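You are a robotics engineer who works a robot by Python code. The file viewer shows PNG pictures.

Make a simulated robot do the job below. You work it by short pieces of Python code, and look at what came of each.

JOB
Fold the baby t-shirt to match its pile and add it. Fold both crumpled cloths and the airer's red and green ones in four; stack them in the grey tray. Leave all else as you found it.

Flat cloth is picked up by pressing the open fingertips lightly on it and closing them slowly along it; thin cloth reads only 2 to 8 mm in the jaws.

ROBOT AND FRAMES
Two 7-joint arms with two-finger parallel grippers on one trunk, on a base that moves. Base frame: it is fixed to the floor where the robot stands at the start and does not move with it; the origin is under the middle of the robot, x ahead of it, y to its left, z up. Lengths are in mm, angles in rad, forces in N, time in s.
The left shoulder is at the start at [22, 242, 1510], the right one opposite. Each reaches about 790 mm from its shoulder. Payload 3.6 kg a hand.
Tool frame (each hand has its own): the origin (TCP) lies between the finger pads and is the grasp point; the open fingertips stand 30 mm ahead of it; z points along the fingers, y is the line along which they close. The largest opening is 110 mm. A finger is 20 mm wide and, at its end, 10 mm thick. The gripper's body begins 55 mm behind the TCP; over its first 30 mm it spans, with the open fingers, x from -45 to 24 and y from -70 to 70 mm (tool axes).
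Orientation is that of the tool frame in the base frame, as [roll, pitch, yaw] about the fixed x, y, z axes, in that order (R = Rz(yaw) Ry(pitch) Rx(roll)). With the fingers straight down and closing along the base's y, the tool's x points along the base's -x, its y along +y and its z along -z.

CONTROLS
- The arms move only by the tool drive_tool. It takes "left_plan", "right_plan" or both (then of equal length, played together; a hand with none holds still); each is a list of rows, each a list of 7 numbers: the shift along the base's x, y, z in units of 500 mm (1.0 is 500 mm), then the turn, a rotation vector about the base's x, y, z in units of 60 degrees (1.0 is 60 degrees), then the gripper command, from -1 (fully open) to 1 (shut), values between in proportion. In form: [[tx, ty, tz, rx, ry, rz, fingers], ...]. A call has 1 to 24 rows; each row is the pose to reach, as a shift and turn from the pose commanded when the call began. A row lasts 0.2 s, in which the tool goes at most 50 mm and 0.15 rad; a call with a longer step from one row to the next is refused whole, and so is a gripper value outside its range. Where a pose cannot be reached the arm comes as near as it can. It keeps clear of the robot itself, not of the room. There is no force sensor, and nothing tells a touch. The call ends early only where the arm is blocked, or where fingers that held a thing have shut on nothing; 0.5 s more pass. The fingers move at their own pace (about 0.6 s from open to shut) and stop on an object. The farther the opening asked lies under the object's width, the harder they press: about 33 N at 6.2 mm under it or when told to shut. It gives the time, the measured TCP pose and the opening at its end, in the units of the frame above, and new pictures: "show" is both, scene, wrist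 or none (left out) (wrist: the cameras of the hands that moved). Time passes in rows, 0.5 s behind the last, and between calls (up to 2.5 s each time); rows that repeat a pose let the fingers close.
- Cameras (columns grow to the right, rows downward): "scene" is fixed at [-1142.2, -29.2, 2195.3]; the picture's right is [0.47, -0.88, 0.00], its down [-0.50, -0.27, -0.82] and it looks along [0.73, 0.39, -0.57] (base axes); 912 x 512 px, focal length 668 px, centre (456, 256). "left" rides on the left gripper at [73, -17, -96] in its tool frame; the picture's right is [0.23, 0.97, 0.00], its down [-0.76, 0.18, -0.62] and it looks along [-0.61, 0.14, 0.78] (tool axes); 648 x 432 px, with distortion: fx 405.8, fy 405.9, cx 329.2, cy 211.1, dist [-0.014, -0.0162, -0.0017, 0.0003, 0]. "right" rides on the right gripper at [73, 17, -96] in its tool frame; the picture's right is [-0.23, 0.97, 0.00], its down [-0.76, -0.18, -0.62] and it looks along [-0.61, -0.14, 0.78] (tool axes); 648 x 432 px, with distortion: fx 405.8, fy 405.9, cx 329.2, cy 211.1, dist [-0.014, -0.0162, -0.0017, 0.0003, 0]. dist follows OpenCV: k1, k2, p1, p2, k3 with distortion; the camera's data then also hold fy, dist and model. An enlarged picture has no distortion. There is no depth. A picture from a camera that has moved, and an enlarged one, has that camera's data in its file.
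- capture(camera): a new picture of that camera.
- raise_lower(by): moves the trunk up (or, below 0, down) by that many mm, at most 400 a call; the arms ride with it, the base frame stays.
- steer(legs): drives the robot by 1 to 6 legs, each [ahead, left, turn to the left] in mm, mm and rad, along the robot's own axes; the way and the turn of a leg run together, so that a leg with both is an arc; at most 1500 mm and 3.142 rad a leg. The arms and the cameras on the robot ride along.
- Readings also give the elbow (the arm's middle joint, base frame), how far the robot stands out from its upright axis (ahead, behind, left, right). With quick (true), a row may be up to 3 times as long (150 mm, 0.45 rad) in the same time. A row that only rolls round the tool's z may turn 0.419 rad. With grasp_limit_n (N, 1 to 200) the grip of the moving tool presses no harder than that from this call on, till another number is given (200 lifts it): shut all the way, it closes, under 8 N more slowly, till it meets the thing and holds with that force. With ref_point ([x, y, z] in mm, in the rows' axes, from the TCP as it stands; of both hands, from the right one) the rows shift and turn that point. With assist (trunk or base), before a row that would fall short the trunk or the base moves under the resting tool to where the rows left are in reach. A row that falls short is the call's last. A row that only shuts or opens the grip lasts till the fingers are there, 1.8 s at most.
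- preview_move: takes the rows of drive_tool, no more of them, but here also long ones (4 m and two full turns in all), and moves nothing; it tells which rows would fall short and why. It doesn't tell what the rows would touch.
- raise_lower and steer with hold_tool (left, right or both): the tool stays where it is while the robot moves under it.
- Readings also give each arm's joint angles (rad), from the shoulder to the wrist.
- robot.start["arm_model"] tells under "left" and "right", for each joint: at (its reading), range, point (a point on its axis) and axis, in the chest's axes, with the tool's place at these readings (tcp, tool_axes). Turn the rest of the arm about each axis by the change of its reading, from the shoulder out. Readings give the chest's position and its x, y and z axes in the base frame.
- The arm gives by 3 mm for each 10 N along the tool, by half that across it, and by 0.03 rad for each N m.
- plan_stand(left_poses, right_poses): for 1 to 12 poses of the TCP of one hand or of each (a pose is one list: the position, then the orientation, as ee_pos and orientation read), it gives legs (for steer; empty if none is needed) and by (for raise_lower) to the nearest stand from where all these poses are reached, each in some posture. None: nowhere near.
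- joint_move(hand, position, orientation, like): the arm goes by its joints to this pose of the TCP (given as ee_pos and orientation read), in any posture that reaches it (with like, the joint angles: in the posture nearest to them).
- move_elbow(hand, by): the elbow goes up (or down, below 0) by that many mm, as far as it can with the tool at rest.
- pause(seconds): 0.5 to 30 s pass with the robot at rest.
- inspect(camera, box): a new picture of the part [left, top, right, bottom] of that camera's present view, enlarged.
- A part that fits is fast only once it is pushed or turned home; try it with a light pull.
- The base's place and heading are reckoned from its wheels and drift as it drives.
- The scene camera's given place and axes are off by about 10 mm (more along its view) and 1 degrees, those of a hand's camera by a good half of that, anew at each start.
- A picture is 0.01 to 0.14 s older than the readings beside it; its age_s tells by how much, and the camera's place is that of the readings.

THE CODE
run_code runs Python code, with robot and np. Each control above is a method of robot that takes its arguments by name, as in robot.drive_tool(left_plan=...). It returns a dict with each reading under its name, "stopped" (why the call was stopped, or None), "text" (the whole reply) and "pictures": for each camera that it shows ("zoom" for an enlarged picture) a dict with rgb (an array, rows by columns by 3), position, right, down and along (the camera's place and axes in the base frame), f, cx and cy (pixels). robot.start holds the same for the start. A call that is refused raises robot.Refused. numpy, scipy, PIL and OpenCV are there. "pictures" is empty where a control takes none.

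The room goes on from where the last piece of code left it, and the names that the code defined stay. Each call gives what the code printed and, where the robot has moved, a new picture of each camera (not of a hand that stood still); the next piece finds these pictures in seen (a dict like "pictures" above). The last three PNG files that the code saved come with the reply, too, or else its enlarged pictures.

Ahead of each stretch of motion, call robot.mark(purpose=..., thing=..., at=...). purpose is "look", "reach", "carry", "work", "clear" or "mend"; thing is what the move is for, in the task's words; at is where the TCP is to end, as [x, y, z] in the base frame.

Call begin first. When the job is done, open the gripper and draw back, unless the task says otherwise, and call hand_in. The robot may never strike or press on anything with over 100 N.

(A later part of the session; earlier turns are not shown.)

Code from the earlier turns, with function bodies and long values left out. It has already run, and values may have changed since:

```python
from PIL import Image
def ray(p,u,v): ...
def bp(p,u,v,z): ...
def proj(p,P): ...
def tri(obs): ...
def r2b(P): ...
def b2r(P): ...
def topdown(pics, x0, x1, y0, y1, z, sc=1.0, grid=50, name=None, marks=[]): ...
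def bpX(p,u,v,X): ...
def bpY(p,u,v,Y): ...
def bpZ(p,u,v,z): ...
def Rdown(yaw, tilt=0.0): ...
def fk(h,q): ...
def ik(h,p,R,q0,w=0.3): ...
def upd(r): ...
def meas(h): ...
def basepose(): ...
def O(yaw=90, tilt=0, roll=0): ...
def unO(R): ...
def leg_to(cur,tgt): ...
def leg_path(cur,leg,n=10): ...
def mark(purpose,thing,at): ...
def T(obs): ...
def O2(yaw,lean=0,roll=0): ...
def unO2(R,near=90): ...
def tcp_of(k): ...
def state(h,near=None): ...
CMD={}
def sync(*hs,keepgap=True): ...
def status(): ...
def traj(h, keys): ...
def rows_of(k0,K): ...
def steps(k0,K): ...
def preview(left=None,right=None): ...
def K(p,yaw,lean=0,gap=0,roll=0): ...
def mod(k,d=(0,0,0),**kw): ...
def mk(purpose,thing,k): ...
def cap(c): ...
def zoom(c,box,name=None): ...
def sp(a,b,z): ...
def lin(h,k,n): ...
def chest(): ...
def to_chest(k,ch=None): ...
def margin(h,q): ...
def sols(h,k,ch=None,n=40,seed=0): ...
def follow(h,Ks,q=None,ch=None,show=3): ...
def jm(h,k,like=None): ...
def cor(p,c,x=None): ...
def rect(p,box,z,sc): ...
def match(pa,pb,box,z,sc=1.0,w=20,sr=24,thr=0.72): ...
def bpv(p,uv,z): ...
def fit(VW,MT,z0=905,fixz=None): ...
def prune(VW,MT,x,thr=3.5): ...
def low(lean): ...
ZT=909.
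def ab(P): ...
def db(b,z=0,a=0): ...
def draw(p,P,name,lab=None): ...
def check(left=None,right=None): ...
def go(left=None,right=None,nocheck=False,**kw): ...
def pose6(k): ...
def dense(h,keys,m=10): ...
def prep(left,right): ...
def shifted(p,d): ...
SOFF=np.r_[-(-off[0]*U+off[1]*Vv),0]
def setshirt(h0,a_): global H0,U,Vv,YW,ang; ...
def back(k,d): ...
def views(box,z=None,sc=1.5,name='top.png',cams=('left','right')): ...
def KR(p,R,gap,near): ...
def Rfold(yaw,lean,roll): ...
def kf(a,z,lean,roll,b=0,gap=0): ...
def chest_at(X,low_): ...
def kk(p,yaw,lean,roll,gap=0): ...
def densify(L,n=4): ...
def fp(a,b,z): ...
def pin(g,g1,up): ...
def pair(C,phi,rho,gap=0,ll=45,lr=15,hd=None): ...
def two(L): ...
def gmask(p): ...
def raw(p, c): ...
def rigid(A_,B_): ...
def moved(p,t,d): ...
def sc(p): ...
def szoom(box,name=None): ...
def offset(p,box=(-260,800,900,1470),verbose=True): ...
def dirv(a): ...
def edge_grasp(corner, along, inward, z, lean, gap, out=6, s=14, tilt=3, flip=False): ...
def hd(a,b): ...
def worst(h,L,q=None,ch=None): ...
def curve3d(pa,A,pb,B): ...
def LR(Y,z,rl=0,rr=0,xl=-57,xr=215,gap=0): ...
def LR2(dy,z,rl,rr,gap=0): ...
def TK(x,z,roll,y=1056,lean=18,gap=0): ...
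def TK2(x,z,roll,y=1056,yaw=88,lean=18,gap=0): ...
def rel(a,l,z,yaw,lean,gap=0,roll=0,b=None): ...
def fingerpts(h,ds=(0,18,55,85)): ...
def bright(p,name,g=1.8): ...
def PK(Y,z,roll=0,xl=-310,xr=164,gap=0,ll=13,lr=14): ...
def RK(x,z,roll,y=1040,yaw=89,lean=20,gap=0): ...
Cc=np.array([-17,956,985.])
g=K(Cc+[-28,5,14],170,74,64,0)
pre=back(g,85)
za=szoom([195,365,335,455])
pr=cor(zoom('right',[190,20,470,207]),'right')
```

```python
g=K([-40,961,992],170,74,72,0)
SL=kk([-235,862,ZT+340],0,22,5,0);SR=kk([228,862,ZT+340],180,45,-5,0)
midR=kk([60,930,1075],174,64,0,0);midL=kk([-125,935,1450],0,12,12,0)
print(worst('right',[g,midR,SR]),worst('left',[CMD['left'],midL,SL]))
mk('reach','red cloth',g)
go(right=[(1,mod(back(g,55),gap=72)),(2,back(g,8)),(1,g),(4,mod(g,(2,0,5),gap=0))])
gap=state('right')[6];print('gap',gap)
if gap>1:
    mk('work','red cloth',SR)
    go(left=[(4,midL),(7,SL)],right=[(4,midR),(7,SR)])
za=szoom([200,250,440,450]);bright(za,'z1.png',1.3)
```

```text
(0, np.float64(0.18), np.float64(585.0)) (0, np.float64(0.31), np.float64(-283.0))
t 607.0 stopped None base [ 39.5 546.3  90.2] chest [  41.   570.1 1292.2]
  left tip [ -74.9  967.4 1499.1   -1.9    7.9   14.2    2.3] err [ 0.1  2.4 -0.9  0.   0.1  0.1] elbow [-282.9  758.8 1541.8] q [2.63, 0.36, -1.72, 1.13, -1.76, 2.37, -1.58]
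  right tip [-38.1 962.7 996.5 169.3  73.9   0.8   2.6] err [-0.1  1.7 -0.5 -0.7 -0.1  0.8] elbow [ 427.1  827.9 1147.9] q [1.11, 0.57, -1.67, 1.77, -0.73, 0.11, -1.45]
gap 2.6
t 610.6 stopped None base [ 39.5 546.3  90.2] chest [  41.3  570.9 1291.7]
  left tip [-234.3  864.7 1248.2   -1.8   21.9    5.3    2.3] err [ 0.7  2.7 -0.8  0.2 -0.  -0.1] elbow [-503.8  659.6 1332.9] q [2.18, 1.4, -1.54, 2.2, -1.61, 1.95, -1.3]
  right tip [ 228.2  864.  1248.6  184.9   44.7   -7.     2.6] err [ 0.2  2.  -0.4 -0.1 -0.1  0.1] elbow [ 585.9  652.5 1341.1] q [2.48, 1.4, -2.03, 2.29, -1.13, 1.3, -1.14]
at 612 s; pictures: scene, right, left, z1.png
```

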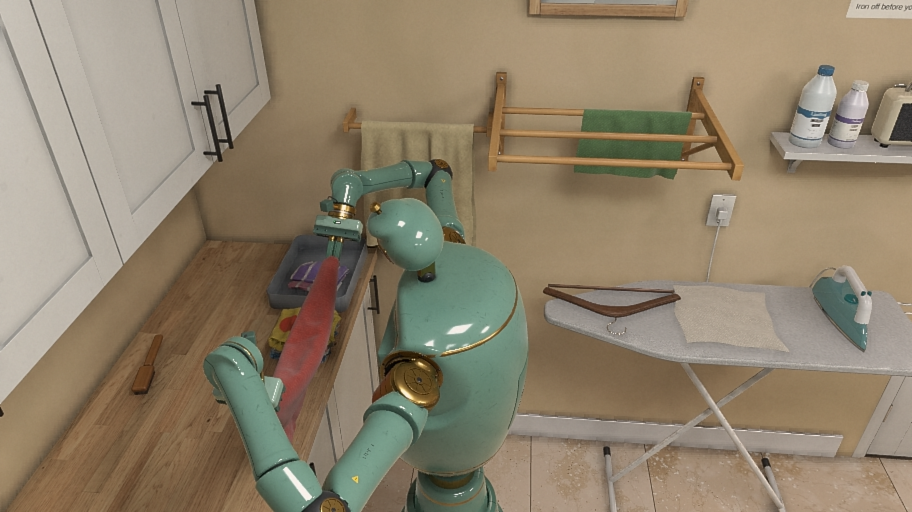

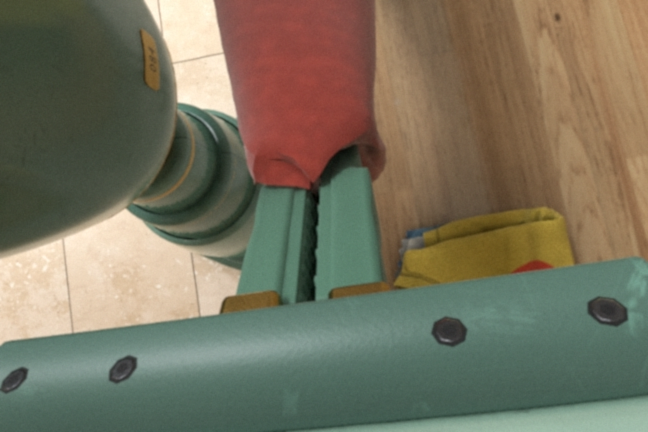

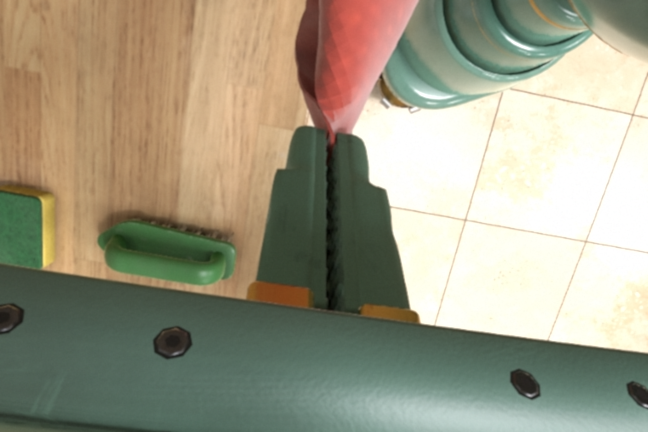

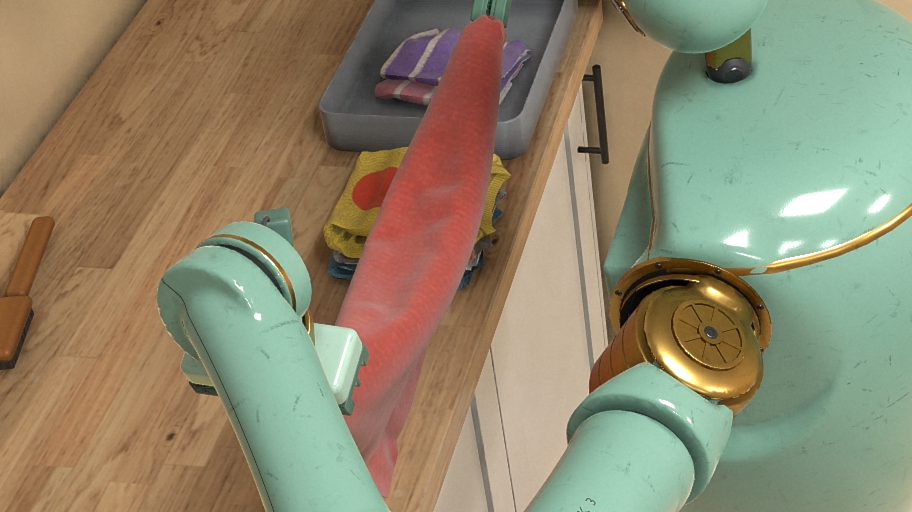

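```python
def PD(Y,z,roll,xl=-245,xr=226,ll=20,lr=40): return (kk([xl,Y,ZT+z],0,ll,roll,0),kk([xr,Y,ZT+z],180,lr,-roll,0))
L=[(4,PD(865,175,8)),(3,PD(950,140,15)),(4,PD(1090,105,30,lr=32)),(3,PD(1185,80,42,lr=25))]
l,r=two(L)
print(worst('left',[CMD['left']]+[k for n,k in l]),worst('right',[CMD['right']]+[k for n,k in r]))
print(check(l,r))
```

```text
(0, np.float64(0.12), np.float64(-429.0)) (0, np.float64(0.1), np.float64(589.0))
every row is in reach
at 613 s; pictures: scene
```

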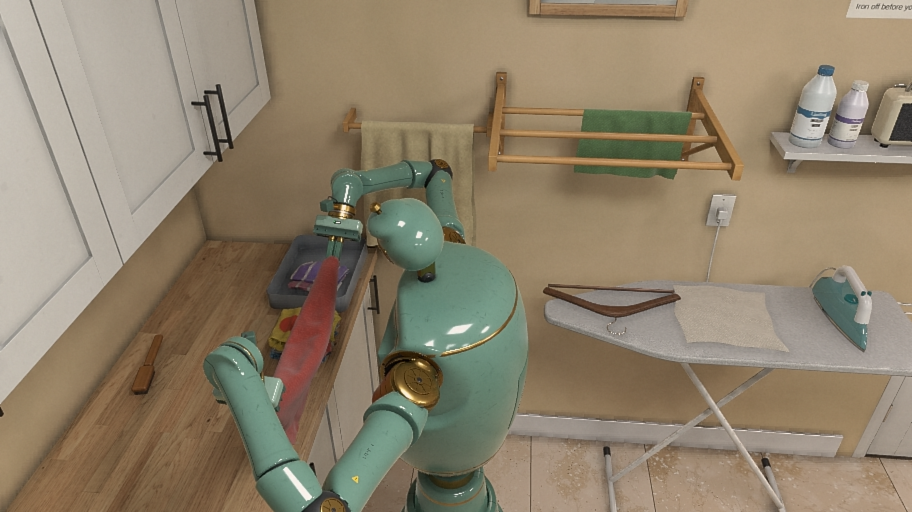

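```python
mk('work','red cloth',r[-1][1])
go(l,r)
za=szoom([150,320,380,480]);bright(za,'z1.png',1.3)
```

```text
t 616.5 stopped None base [ 39.5 546.3  90.2] chest [  40.9  570.5 1292.2]
  left tip [-244.9 1187.   986.9  -13.7   14.8   43.4    2.3] err [ 0.1  2.  -2.1 -0.   0.1 -0.4] elbow [-427.8  801.3 1247. ] q [1.46, 0.9, -1.78, 1.4, -1.77, 0.48, -1.29]
  right tip [ 225.3 1186.7  987.9  197.4   18.4  -44.5    2.6] err [-0.7  1.7 -1.1  0.1  0.1  0.3] elbow [ 462.7  845.2 1277.8] q [1.64, 0.69, -2.1, 1.44, -1.89, 0.28, -0.8]
at 617 s; pictures: scene, right, left, z1.png
```

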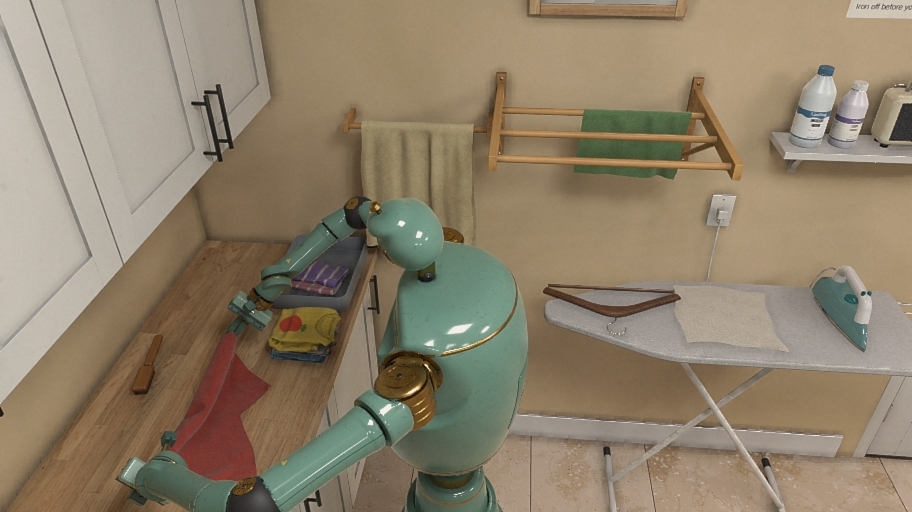

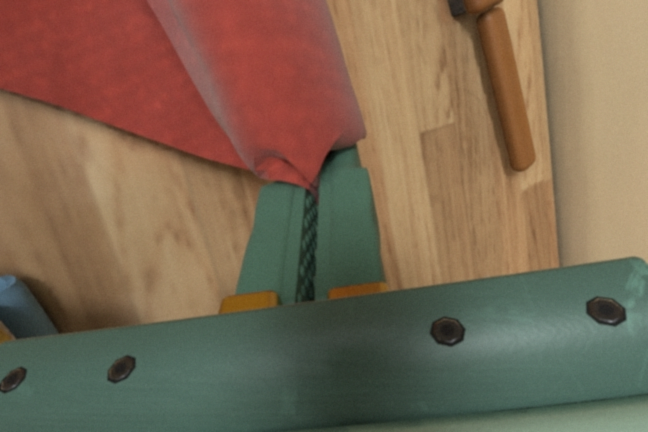

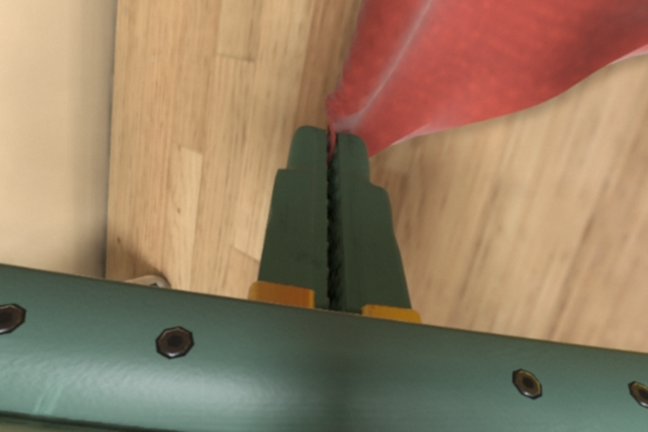

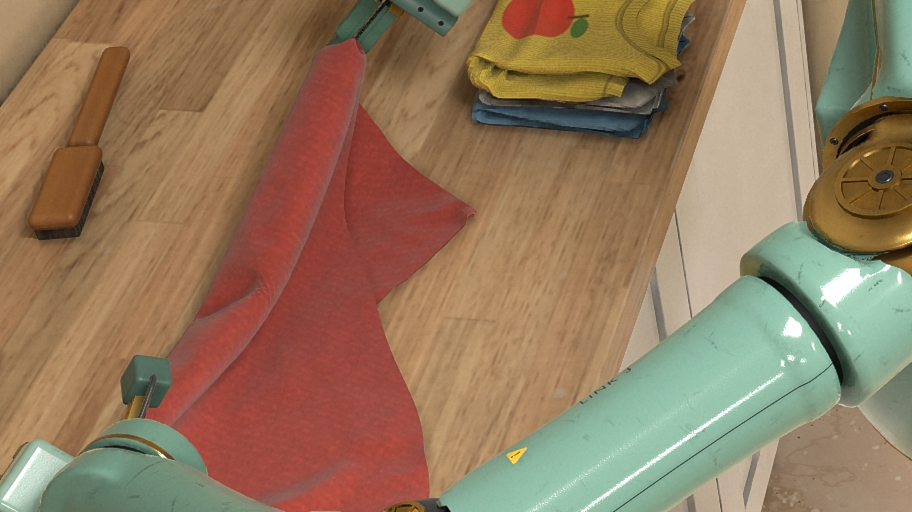

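```python
for uv in [(472,212),(360,104),(378,303),(420,420),(430,497)]: print(uv,bpZ(za,*uv,ZT+2).round())
zb=szoom([170,430,320,512]);bright(zb,'z1.png',1.3)
pl=cor(cap('left'),'left')
for uv in [(400,143),(520,108),(600,68),(647,52)]: print(uv,[bpZ(pl,*uv,ZT+z).round() for z in (2,30,60)])
```

```text
(472, 212) [ 146. 1054.  911.]
(360, 104) [ 261. 1195.  911.]
(378, 303) [  42. 1094.  911.]
(420, 420) [ -65. 1020.  911.]
(430, 497) [-130.  989.  911.]
(400, 143) [array([-242., 1201.,  911.]), array([-238., 1187.,  939.]), array([-235., 1173.,  969.])]
(520, 108) [array([-213., 1149.,  911.]), array([-214., 1143.,  939.]), array([-215., 1137.,  969.])]
(600, 68) [array([-193., 1125.,  911.]), array([-196., 1122.,  939.]), array([-200., 1120.,  969.])]
(647, 52) [array([-185., 1112.,  911.]), array([-190., 1111.,  939.]), array([-195., 1110.,  969.])]
at 617 s; pictures: z1.png
```

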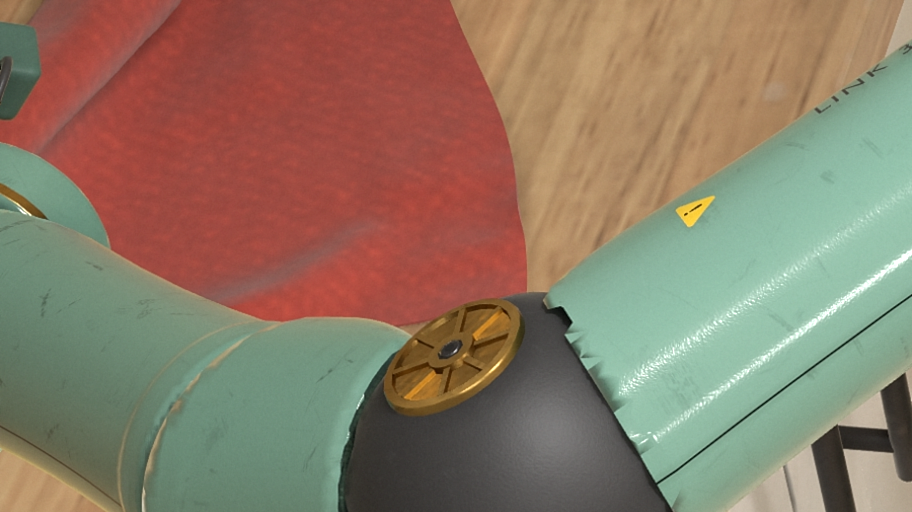

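```python
D=bpZ(zb,527,303,ZT+2);e1=bpZ(zb,405,326,ZT+2);print(D,e1)
al=np.degrees(np.arctan2(*(e1-D)[1::-1]));print(al)
gD,nD=edge_grasp(D,112,-1,ZT-2,30,32,out=6.5,s=6)
preD=mod(gD,(8,-20,60))
R0=CMD['right'].copy()
path=[(3,mod(back(R0,6),gap=34)),(2,mod(back(R0,60),gap=34)),(6,kk([70,1050,ZT+150],150,25,-18,32)),(5,mod(preD,(30,0,35))),(2,preD)]
print(gD.round(1),worst('right',[R0]+[k for n,k in path]+[gD]))
print(check(None,path))
```

```text
[-136.2  986.8  911. ] [-151.1 1028.6  911. ]
109.64634796935913
[-132.9 1004.   912.   113.7   30.    -3.5   32. ] (0, np.float64(0.12), np.float64(507.0))
every row is in reach
at 617 s; pictures: scene
```

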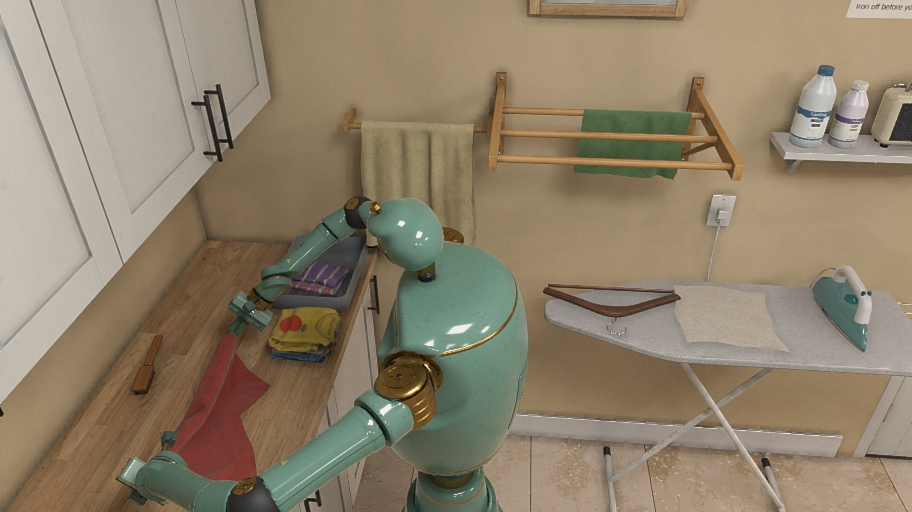

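```python
mk('reach','red cloth',gD)
go(None,path)
P=views((-260,-40,920,1120),ZT+2,3.0,cams=('right',))
```

```text
t 622.0 stopped None base [ 39.5 546.3  90.2] chest [  40.8  570.2 1292.3]
  left tip [-244.8 1187.2  988.2  -13.7   14.7   43.8    2.3] err [ 0.2  2.2 -0.8 -0.  -0.1  0. ] elbow [-427.8  801.3 1247. ] q [1.46, 0.9, -1.78, 1.4, -1.78, 0.47, -1.28]
  right tip [-125.4  985.6  971.2  113.6   29.9   -3.4   33.3] err [-0.5  1.6 -0.8 -0.1 -0.   0. ] elbow [ 183.5  883.9 1248. ] q [1.52, -0.23, -1.88, 1.43, -2.62, 1.46, 1.05]
at 622 s; pictures: scene, right, top.png
```

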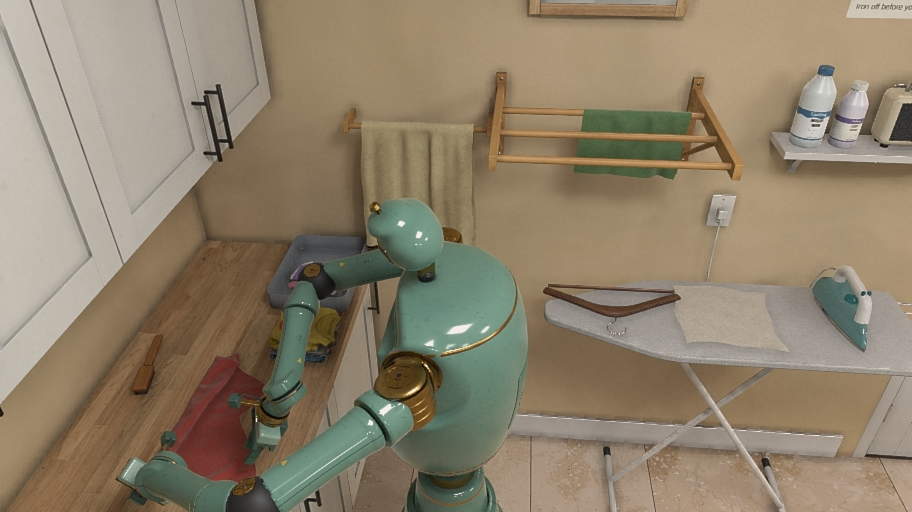

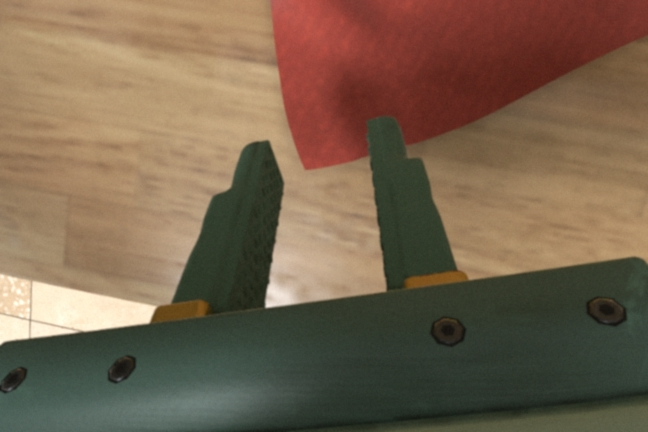

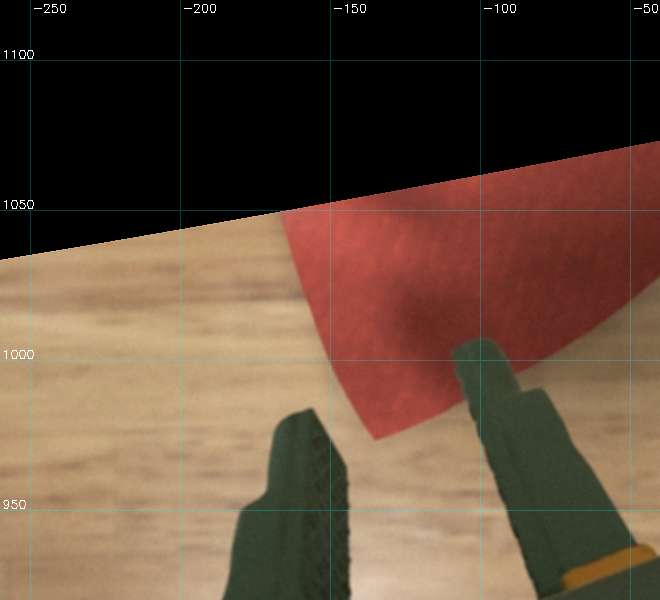

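```python
gD,nD=edge_grasp(np.array([-135,971.5]),117,-1,ZT-2,30,32,out=6.5,s=6)
print(gD.round(1))
mk('reach','red cloth',gD)
go(None,[(2,mod(gD,(0,0,14))),(2,gD),(6,mod(gD,8*nD,gap=0)),(2,mod(gD,8*nD+[0,0,22],gap=0))])
```

```text
[-133.2  988.9  912.   118.7   30.    -3.5   32. ]
t 625.8 stopped None base [ 39.6 546.3  90.2] chest [  40.8  570.2 1292.2]
  left tip [-244.9 1187.3  988.1  -13.7   14.7   43.8    2.3] err [ 0.1  2.3 -0.9 -0.  -0.1  0. ] elbow [-427.8  801.3 1247. ] q [1.46, 0.9, -1.78, 1.4, -1.78, 0.47, -1.28]
  right tip [-126.5  994.6  933.7  118.8   29.9   -3.7    2.6] err [-0.4  2.1 -0.3  0.1 -0.  -0.2] elbow [ 187.   879.2 1222.1] q [1.44, -0.23, -1.92, 1.35, -2.64, 1.33, 0.99]
at 626 s; pictures: scene, right
```

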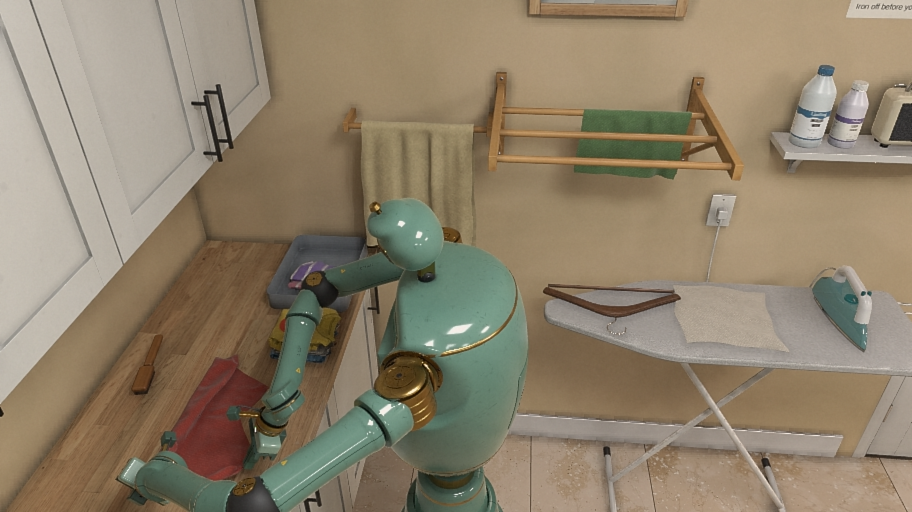

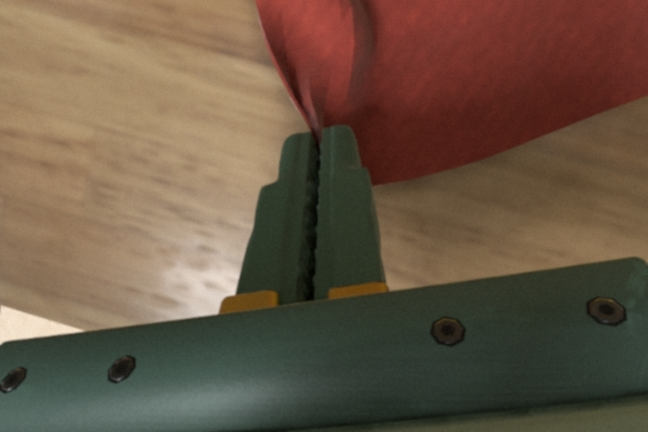

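```python
l=[(5,kk([-218,1135,ZT+215],-18,16,32,0)),(6,kk([-140,1025,ZT+420],-14,14,16,0)),(5,kk([-68,885,ZT+530],0,14,6,0))]
r=[(5,kk([-62,966,ZT+205],134,22,-3,0)),(6,kk([70,932,ZT+420],158,16,-4,0)),(5,kk([168,885,ZT+530],180,14,-6,0))]
print(worst('left',[CMD['left']]+[k for n,k in l]),worst('right',[CMD['right']]+[k for n,k in r]))
print(check(l,r))
```

```text
(0, np.float64(0.35), np.float64(-350.0)) (0, np.float64(0.18), np.float64(444.0))
every row is in reach
at 626 s; pictures: scene
```

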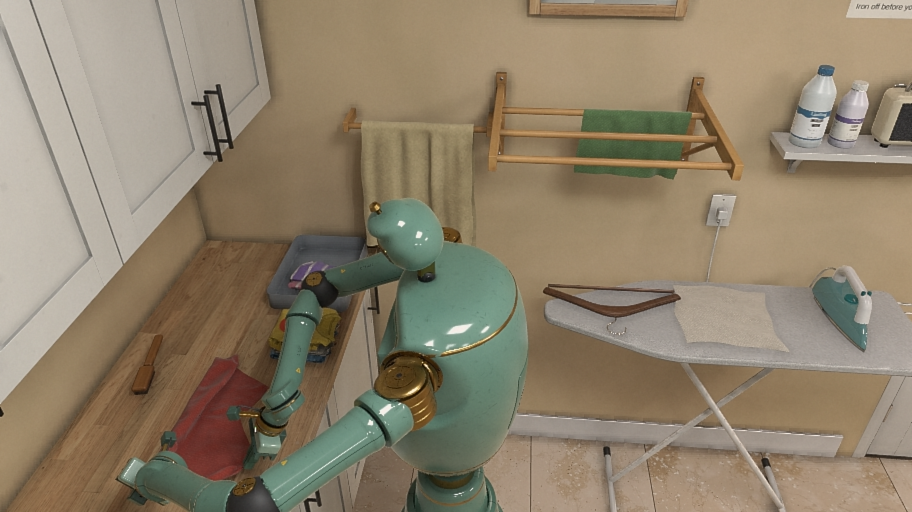

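```python
mk('work','red cloth',r[-1][1])
go(l,r)
za=szoom([190,200,400,440]);bright(za,'z1.png',1.3)
```

```text
t 630.1 stopped None base [ 39.5 546.3  90.2] chest [  40.9  570.2 1292.6]
  left tip [ -67.2  886.8 1438.6   -1.3   14.     6.1    2.3] err [ 0.8  1.8 -0.4  0.2  0.1 -0.1] elbow [-349.1  747.  1518. ] q [2.62, 0.59, -1.65, 1.6, -1.42, 2.11, -1.13]
  right tip [ 168.   885.9 1438.2  181.3   13.8   -5.9    2.6] err [-0.   0.9 -0.8 -0.2 -0.1  0.3] elbow [ 444.4  761.6 1498. ] q [2.51, 0.63, -1.5, 1.62, -1.59, 2.25, -1.17]
at 631 s; pictures: scene, right, left, z1.png
```

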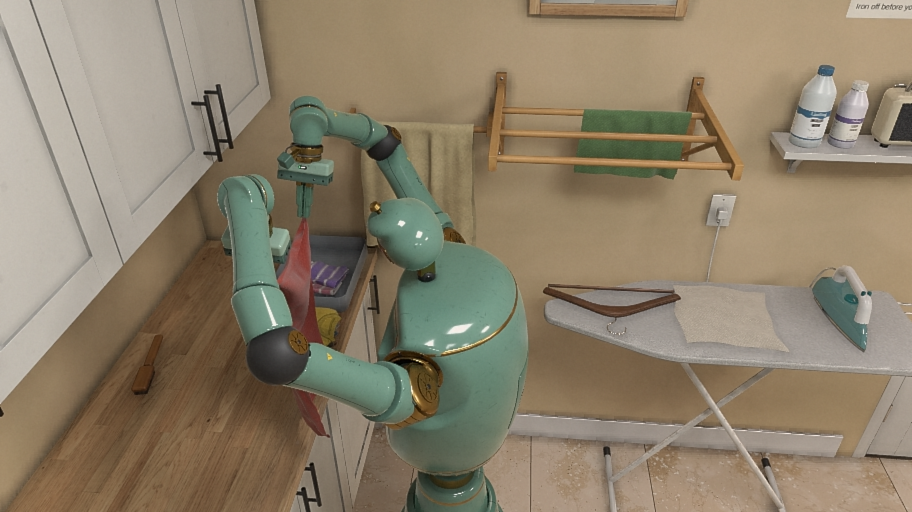

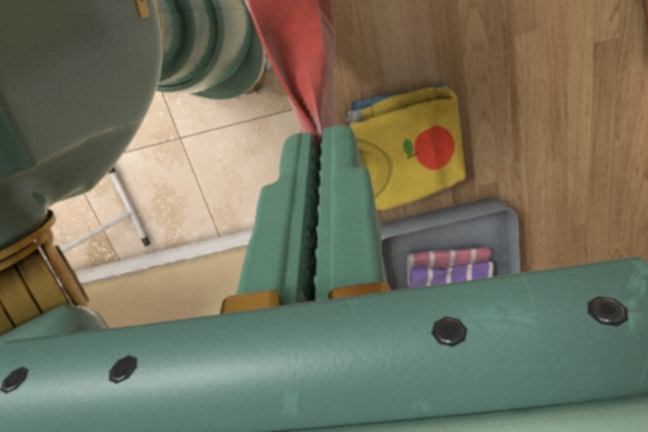

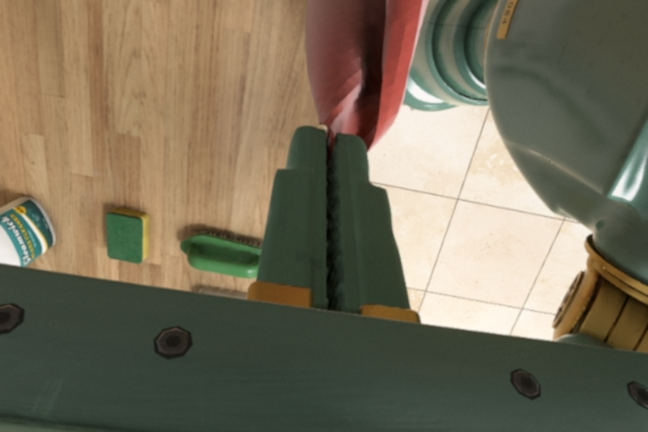

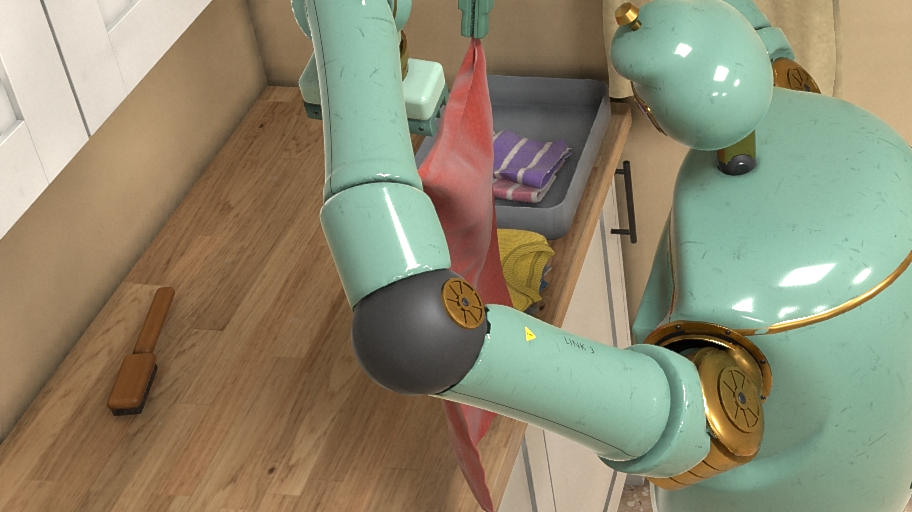

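```python
zl=cor(zoom('left',[220,0,460,160]),'left');zr=cor(zoom('right',[190,0,430,160]),'right')
Image.fromarray(np.hstack([zl['rgb'],zr['rgb']])).save('lr.png')
za=szoom([220,205,370,300]);bright(za,'z1.png',1.3)
print(proj(za,r2b([[x,886,1438] for x in (-67,0,50,100,168)])).round())
```

```text
[[342. 389.]
 [402. 282.]
 [444. 208.]
 [484. 139.]
 [534.  50.]]
at 633 s; pictures: lr.png, z1.png
```

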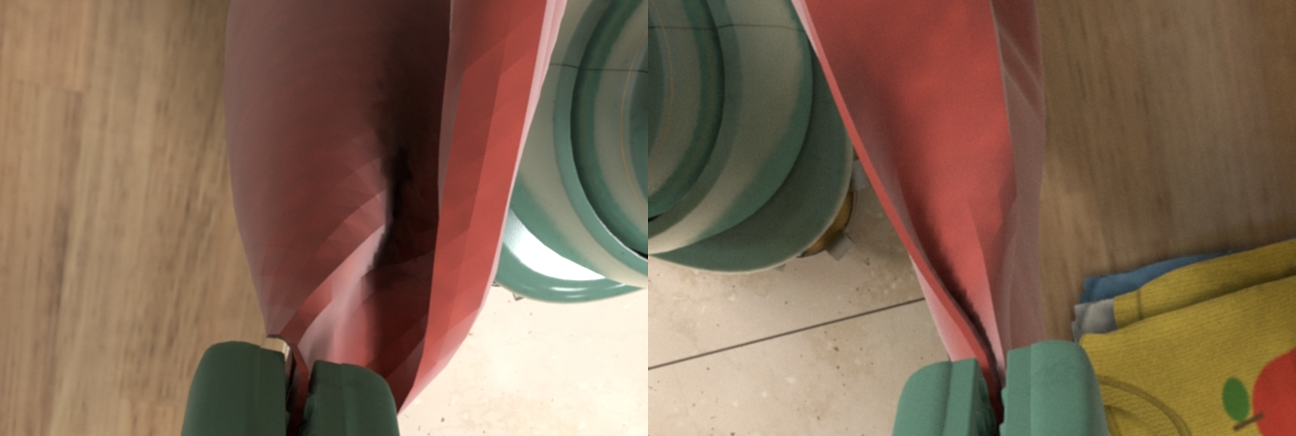

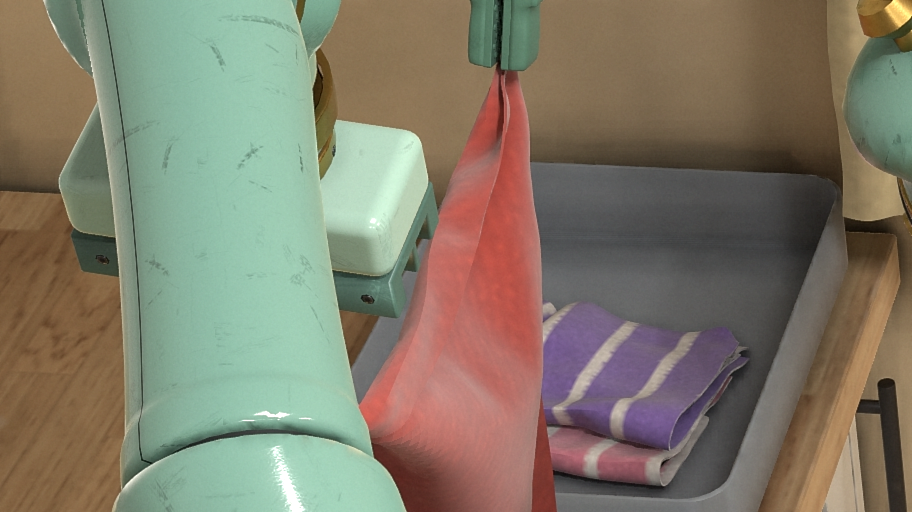

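```python
def PK(Y,z,roll=0,xl=-84,xr=170,gap=0,ll=16,lr=16):
    return (kk([xl,Y,ZT+z],0,ll,roll,gap),kk([xr,Y,ZT+z],180,lr,-roll,gap))
L=[(3,PK(852,505,4,-76,169)),(4,PK(848,400,4))]
l,r=two(L)
mk('work','red cloth',r[-1][1])
go(l,r)
za=szoom([220,240,370,335]);bright(za,'z1.png',1.3)
print(proj(za,r2b([[x,850,1309] for x in (-84,0,50,100,170)])).round())
```

```text
t 635.5 stopped None base [ 39.5 546.3  90.2] chest [  40.9  570.  1292.5]
  left tip [ -83.8  850.5 1307.7   -1.2   15.9    3.9    2.3] err [ 0.2  2.5 -1.3 -0.1 -0.1 -0.3] elbow [-413.4  753.6 1452. ] q [2.42, 0.84, -1.61, 2.14, -1.38, 1.75, -0.77]
  right tip [ 169.6  850.7 1308.   181.    15.8   -4.1    2.6] err [-0.4  2.7 -1.  -0.1 -0.1  0.1] elbow [ 496.   777.9 1423. ] q [2.23, 0.84, -1.38, 2.14, -1.52, 1.9, -0.75]
[[475. 514.]
 [540. 372.]
 [576. 293.]
 [610. 219.]
 [654. 122.]]
at 636 s; pictures: scene, right, left, z1.png
```

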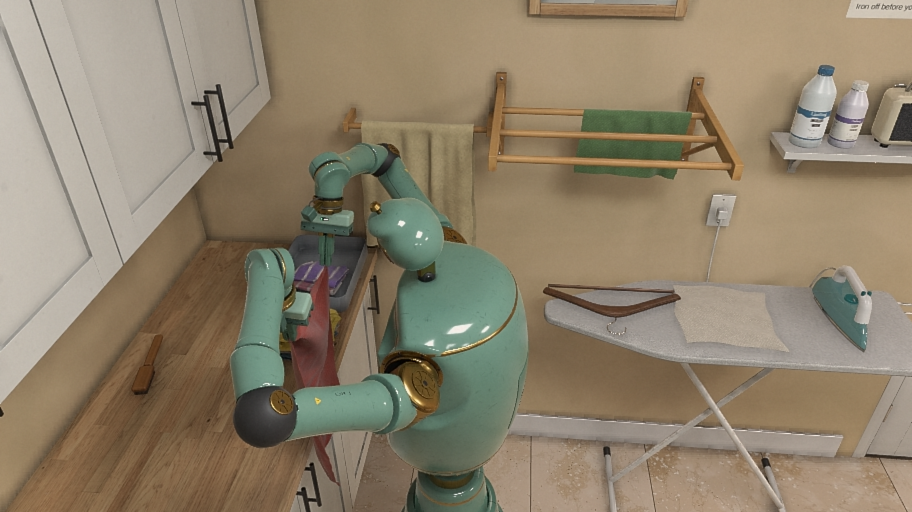

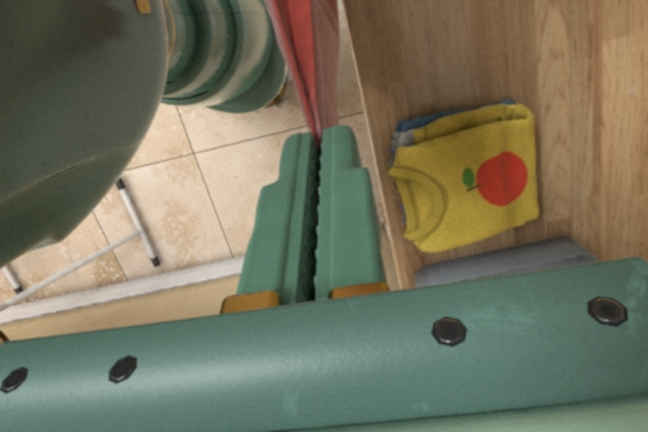

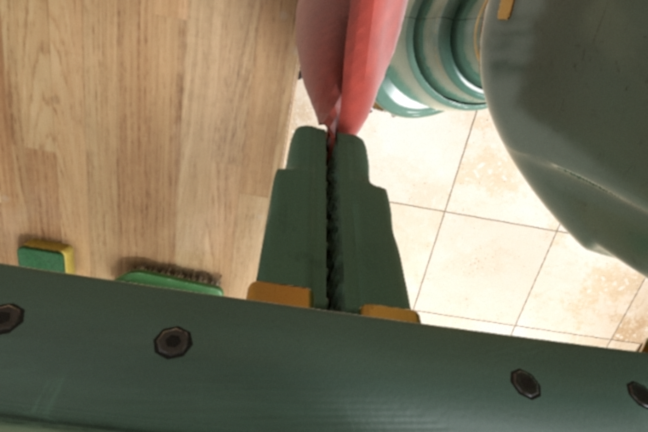

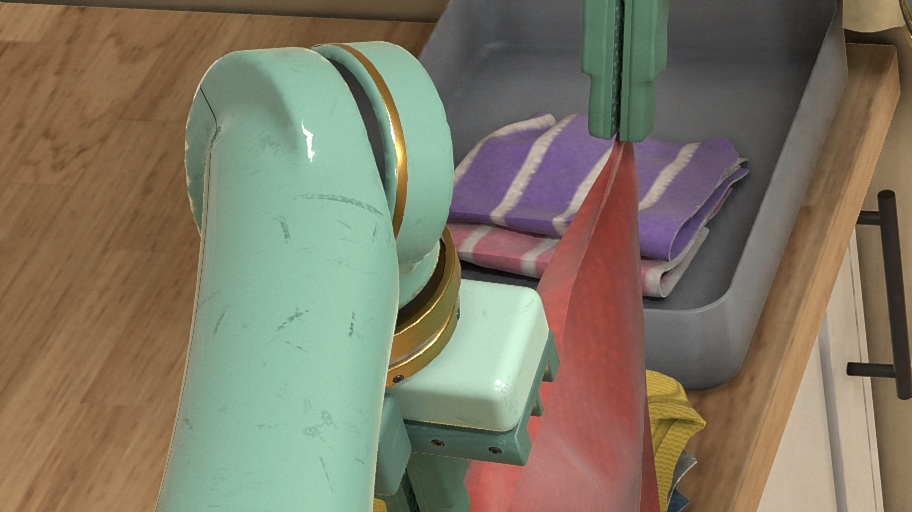

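```python
ss=shifted(seen['scene'],SOFF)
print([bpX(ss,334,482,x).round() for x in (-100,-85,-70)])
def PK(Y,z,roll=0,xl=-91,xr=170,gap=0,ll=16,lr=16):
    return (kk([xl,Y,ZT+z],0,ll,roll,gap),kk([xr,Y,ZT+z],180,lr,-roll,gap))
L=[(3,PK(930,360,8)),(4,PK(1080,295,20)),(4,PK(1205,250,34))]
l,r=two(L)
print(worst('left',[CMD['left']]+[k for n,k in l]),worst('right',[CMD['right']]+[k for n,k in r]))
mk('work','red cloth',r[-1][1])
go(l,r)
za=szoom([150,300,380,480]);bright(za,'z1.png',1.3)
```

```text
[array([-100.,  816.,  859.]), array([-85., 822., 838.]), array([-70., 828., 817.])]
(0, np.float64(0.37), np.float64(-337.0)) (0, np.float64(0.37), np.float64(497.0))
t 639.9 stopped None base [ 39.6 546.3  90.2] chest [  40.9  569.6 1292.6]
  left tip [ -90.7 1206.7 1157.5   -9.3   13.4   35.1    2.3] err [ 0.3  1.7 -1.5 -0.2  0.2  0. ] elbow [-336.3  865.2 1352.1] q [1.88, 0.54, -1.83, 1.36, -1.85, 1.02, -1.04]
  right tip [ 169.4 1207.4 1158.4  189.3   13.3  -35.     2.6] err [-0.6  2.4 -0.6  0.2  0.1  0.1] elbow [ 418.5  869.5 1323. ] q [1.76, 0.54, -1.63, 1.35, -2.02, 1.16, -1.1]
at 641 s; pictures: scene, right, left, z1.png
```

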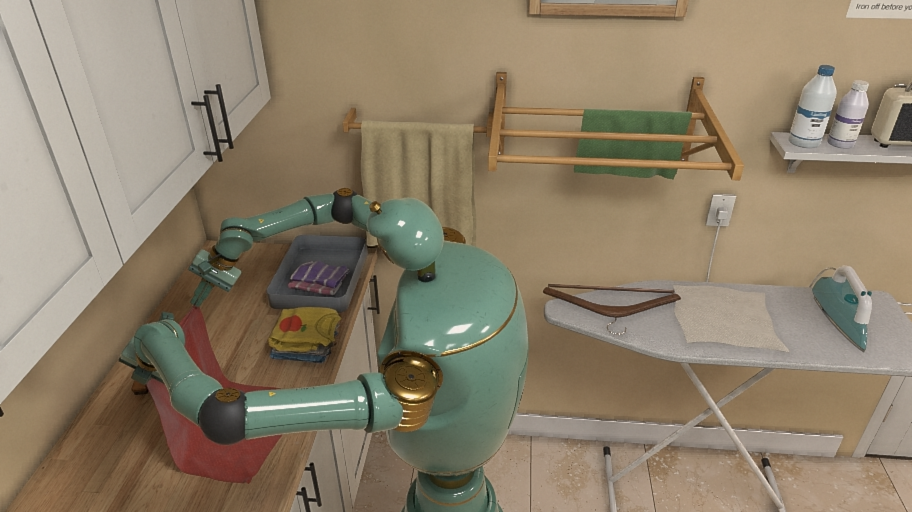

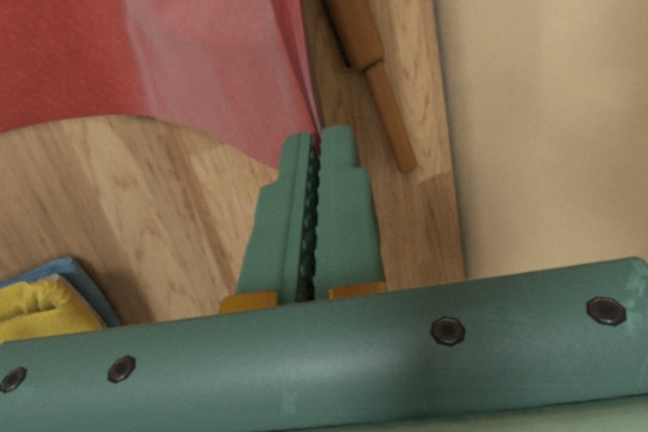

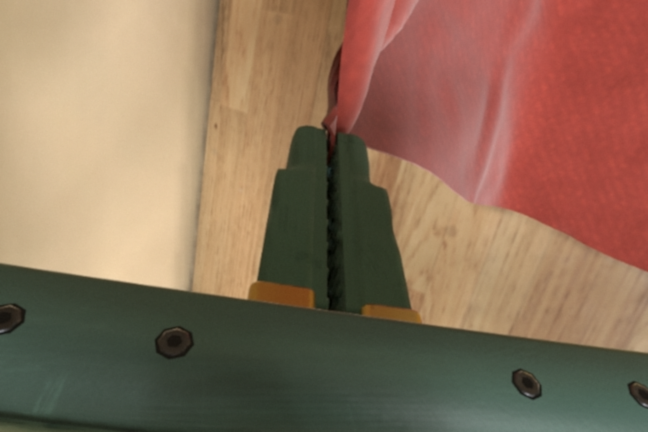

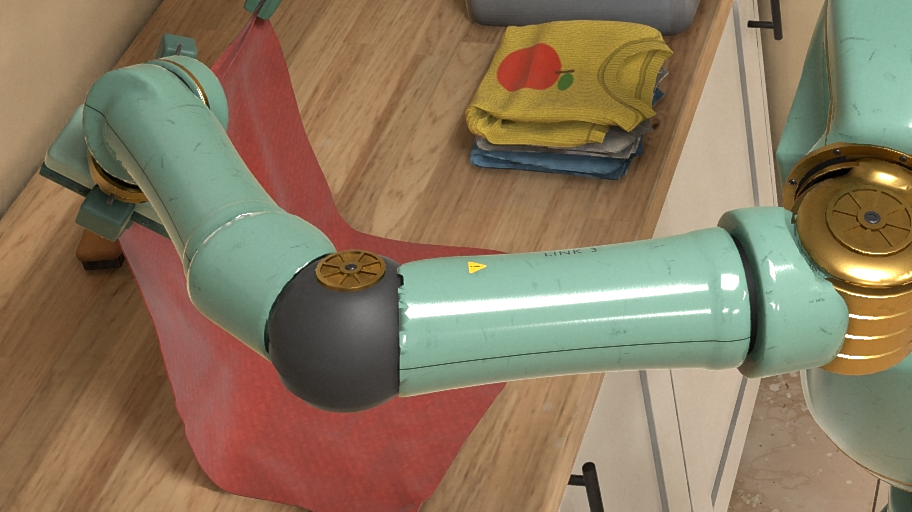

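```python
zb=szoom([160,415,320,505]);bright(zb,'z1.png',1.3)
for uv in [(505,382),(450,462),(420,510),(380,238),(505,253)]: print(uv,bpZ(za,*uv,ZT+2).round())
```

```text
(505, 382) [ -7. 969. 911.]
(450, 462) [-94. 987. 911.]
(420, 510) [-142.  995.  911.]
(380, 238) [ 146. 1141.  911.]
(505, 253) [ 140. 1018.  911.]
at 641 s; pictures: z1.png
```

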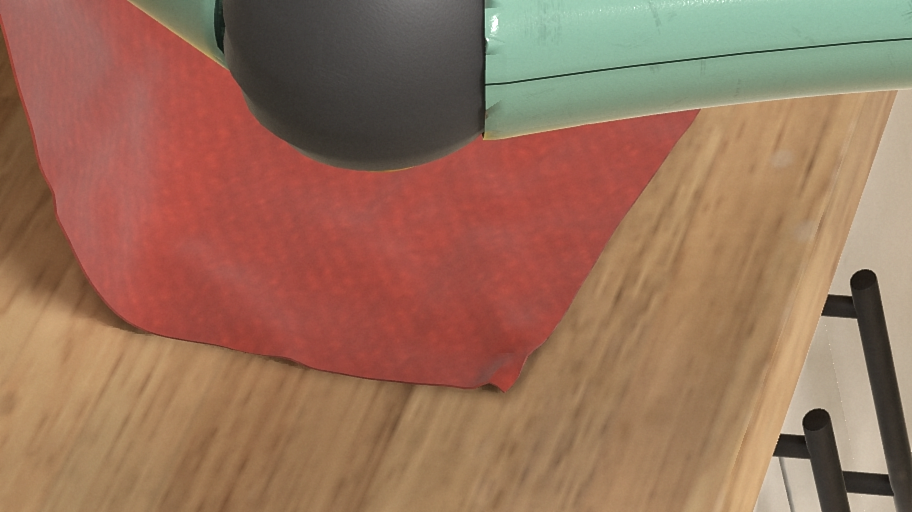

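```python
for uv in [(505,392),(480,388),(300,365),(140,330),(560,322),(630,210),(698,112)]: print(uv,bpZ(zb,*uv,ZT+2).round())
pl=cor(cap('left'),'left');pr=cor(cap('right'),'right')
for uv in [(510,210),(580,240),(647,270)]: print('L',uv,bpZ(pl,*uv,ZT+2).round())
for uv in [(0,132),(50,120),(100,115)]: print('R',uv,bpZ(pr,*uv,ZT+2).round())
```

```text
(505, 392) [-155.  999.  911.]
(480, 388) [-154. 1010.  911.]
(300, 365) [-151. 1086.  911.]
(140, 330) [-142. 1157.  911.]
(560, 322) [-120.  989.  911.]
(630, 210) [-62. 980. 911.]
(698, 112) [ -8. 968. 911.]
L (510, 210) [-149. 1151.  911.]
L (580, 240) [-154. 1092.  911.]
L (647, 270) [-159. 1041.  911.]
R (0, 132) [ 144. 1077.  911.]
R (50, 120) [ 145. 1111.  911.]
R (100, 115) [ 150. 1145.  911.]
at 641 s; pictures: none, as the robot has not moved
```

```python
def PF(l,r,z,rl,rr,yaw=-7,gap=0,ll=16,lr=16):
    return (kk([l[0],l[1],ZT+z],yaw,ll,rl,gap),kk([r[0],r[1],ZT+z],180+yaw,lr,-rr,gap))
L=[(3,PF((-108,1205),(152,1180),195,33,33,-3)),(4,PF((-122,1138),(135,1092),125,30,28,-6)),(4,PF((-131,1072),(125,1020),64,27,22))]
l,r=two(L)
print(worst('left',[CMD['left']]+[k for n,k in l]),worst('right',[CMD['right']]+[k for n,k in r]))
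mk('work','red cloth',r[-1][1])
go(l,r)
P=views((-220,220,900,1280),ZT+3,1.6,cams=('left','right','scene'))
```

```text
(0, np.float64(0.61), np.float64(-337.0)) (0, np.float64(0.3), np.float64(444.0))
t 643.6 stopped None base [ 39.5 546.3  90.2] chest [  40.7  570.2 1292.5]
  left tip [-131.1 1074.3  972.3  -14.2   14.4   27.9    2.3] err [-0.1  2.3 -0.7  0.2  0.2 -0. ] elbow [-410.9  821.  1275.1] q [1.62, 0.82, -1.97, 1.81, -2.16, 0.78, -0.78]
  right tip [ 124.4 1022.6  972.   179.5   14.6  -22.8    2.6] err [-0.6  2.6 -1.   0.4 -0.2  0. ] elbow [ 442.9  854.8 1243. ] q [1.48, 0.63, -1.79, 1.96, -2.56, 1.23, -0.32]
at 644 s; pictures: scene, right, left
```

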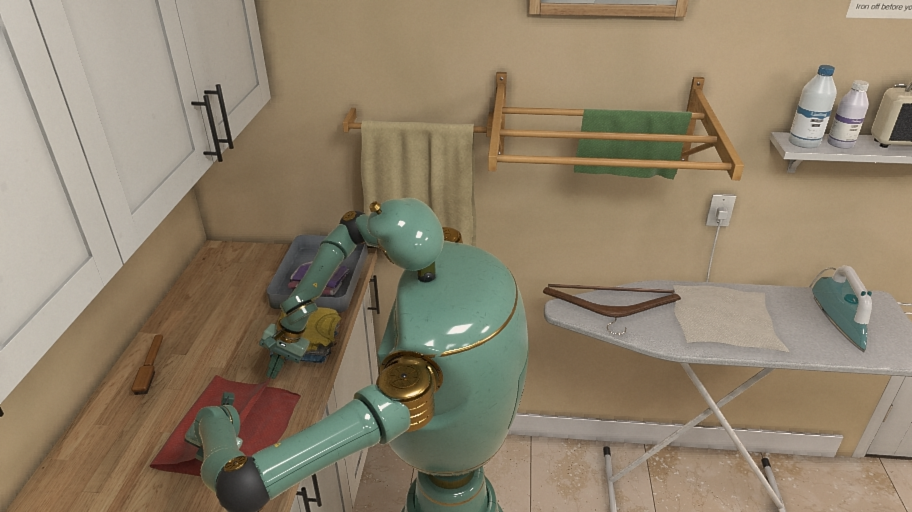

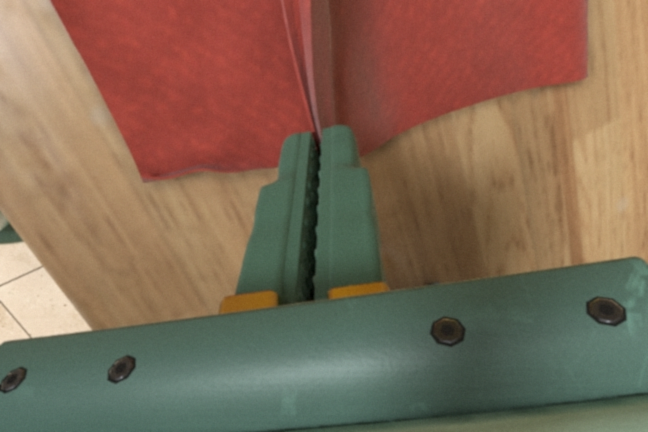

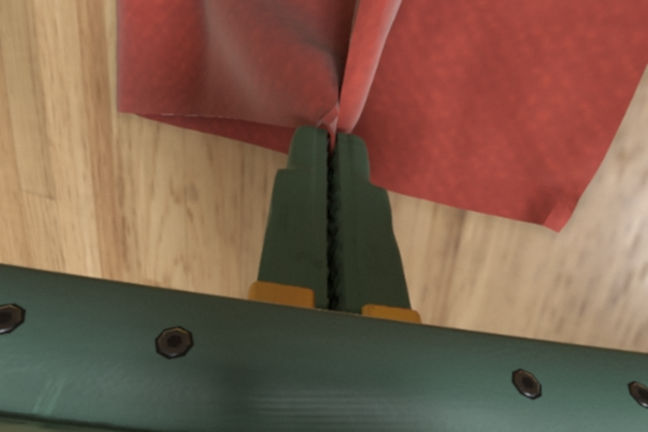

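View top.png

```text
The path top.png is not an absolute path, it should start with `/`. Maybe you meant /top.png?
```

```python
pl,pr=P['left'],P['right']
for uv in [(558,232),(545,226),(600,168),(647,62),(390,192),(118,111),(118,10)]: print('L',uv,bpZ(pl,*uv,ZT+3).round())
for uv in [(143,181),(52,0),(270,170),(587,78),(587,0)]: print('R',uv,bpZ(pr,*uv,ZT+3).round())
zl=cor(zoom('left',[250,40,430,160]),'left');zr=cor(zoom('right',[230,40,410,160]),'right')
Image.fromarray(np.hstack([zl['rgb'],zr['rgb']])).save('lr.png')
```

```text
L (558, 232) [-158.  988.  912.]
L (545, 226) [-157.  994.  912.]
L (600, 168) [-128.  980.  912.]
L (647, 62) [-86. 976. 912.]
L (390, 192) [-155. 1065.  912.]
L (118, 111) [-138. 1244.  912.]
L (118, 10) [ -80. 1240.  912.]
R (143, 181) [123. 953. 912.]
R (52, 0) [ 45. 955. 912.]
R (270, 170) [ 141. 1009.  912.]
R (587, 78) [ 163. 1209.  912.]
R (587, 0) [ 119. 1212.  912.]
at 644 s; pictures: lr.png
```

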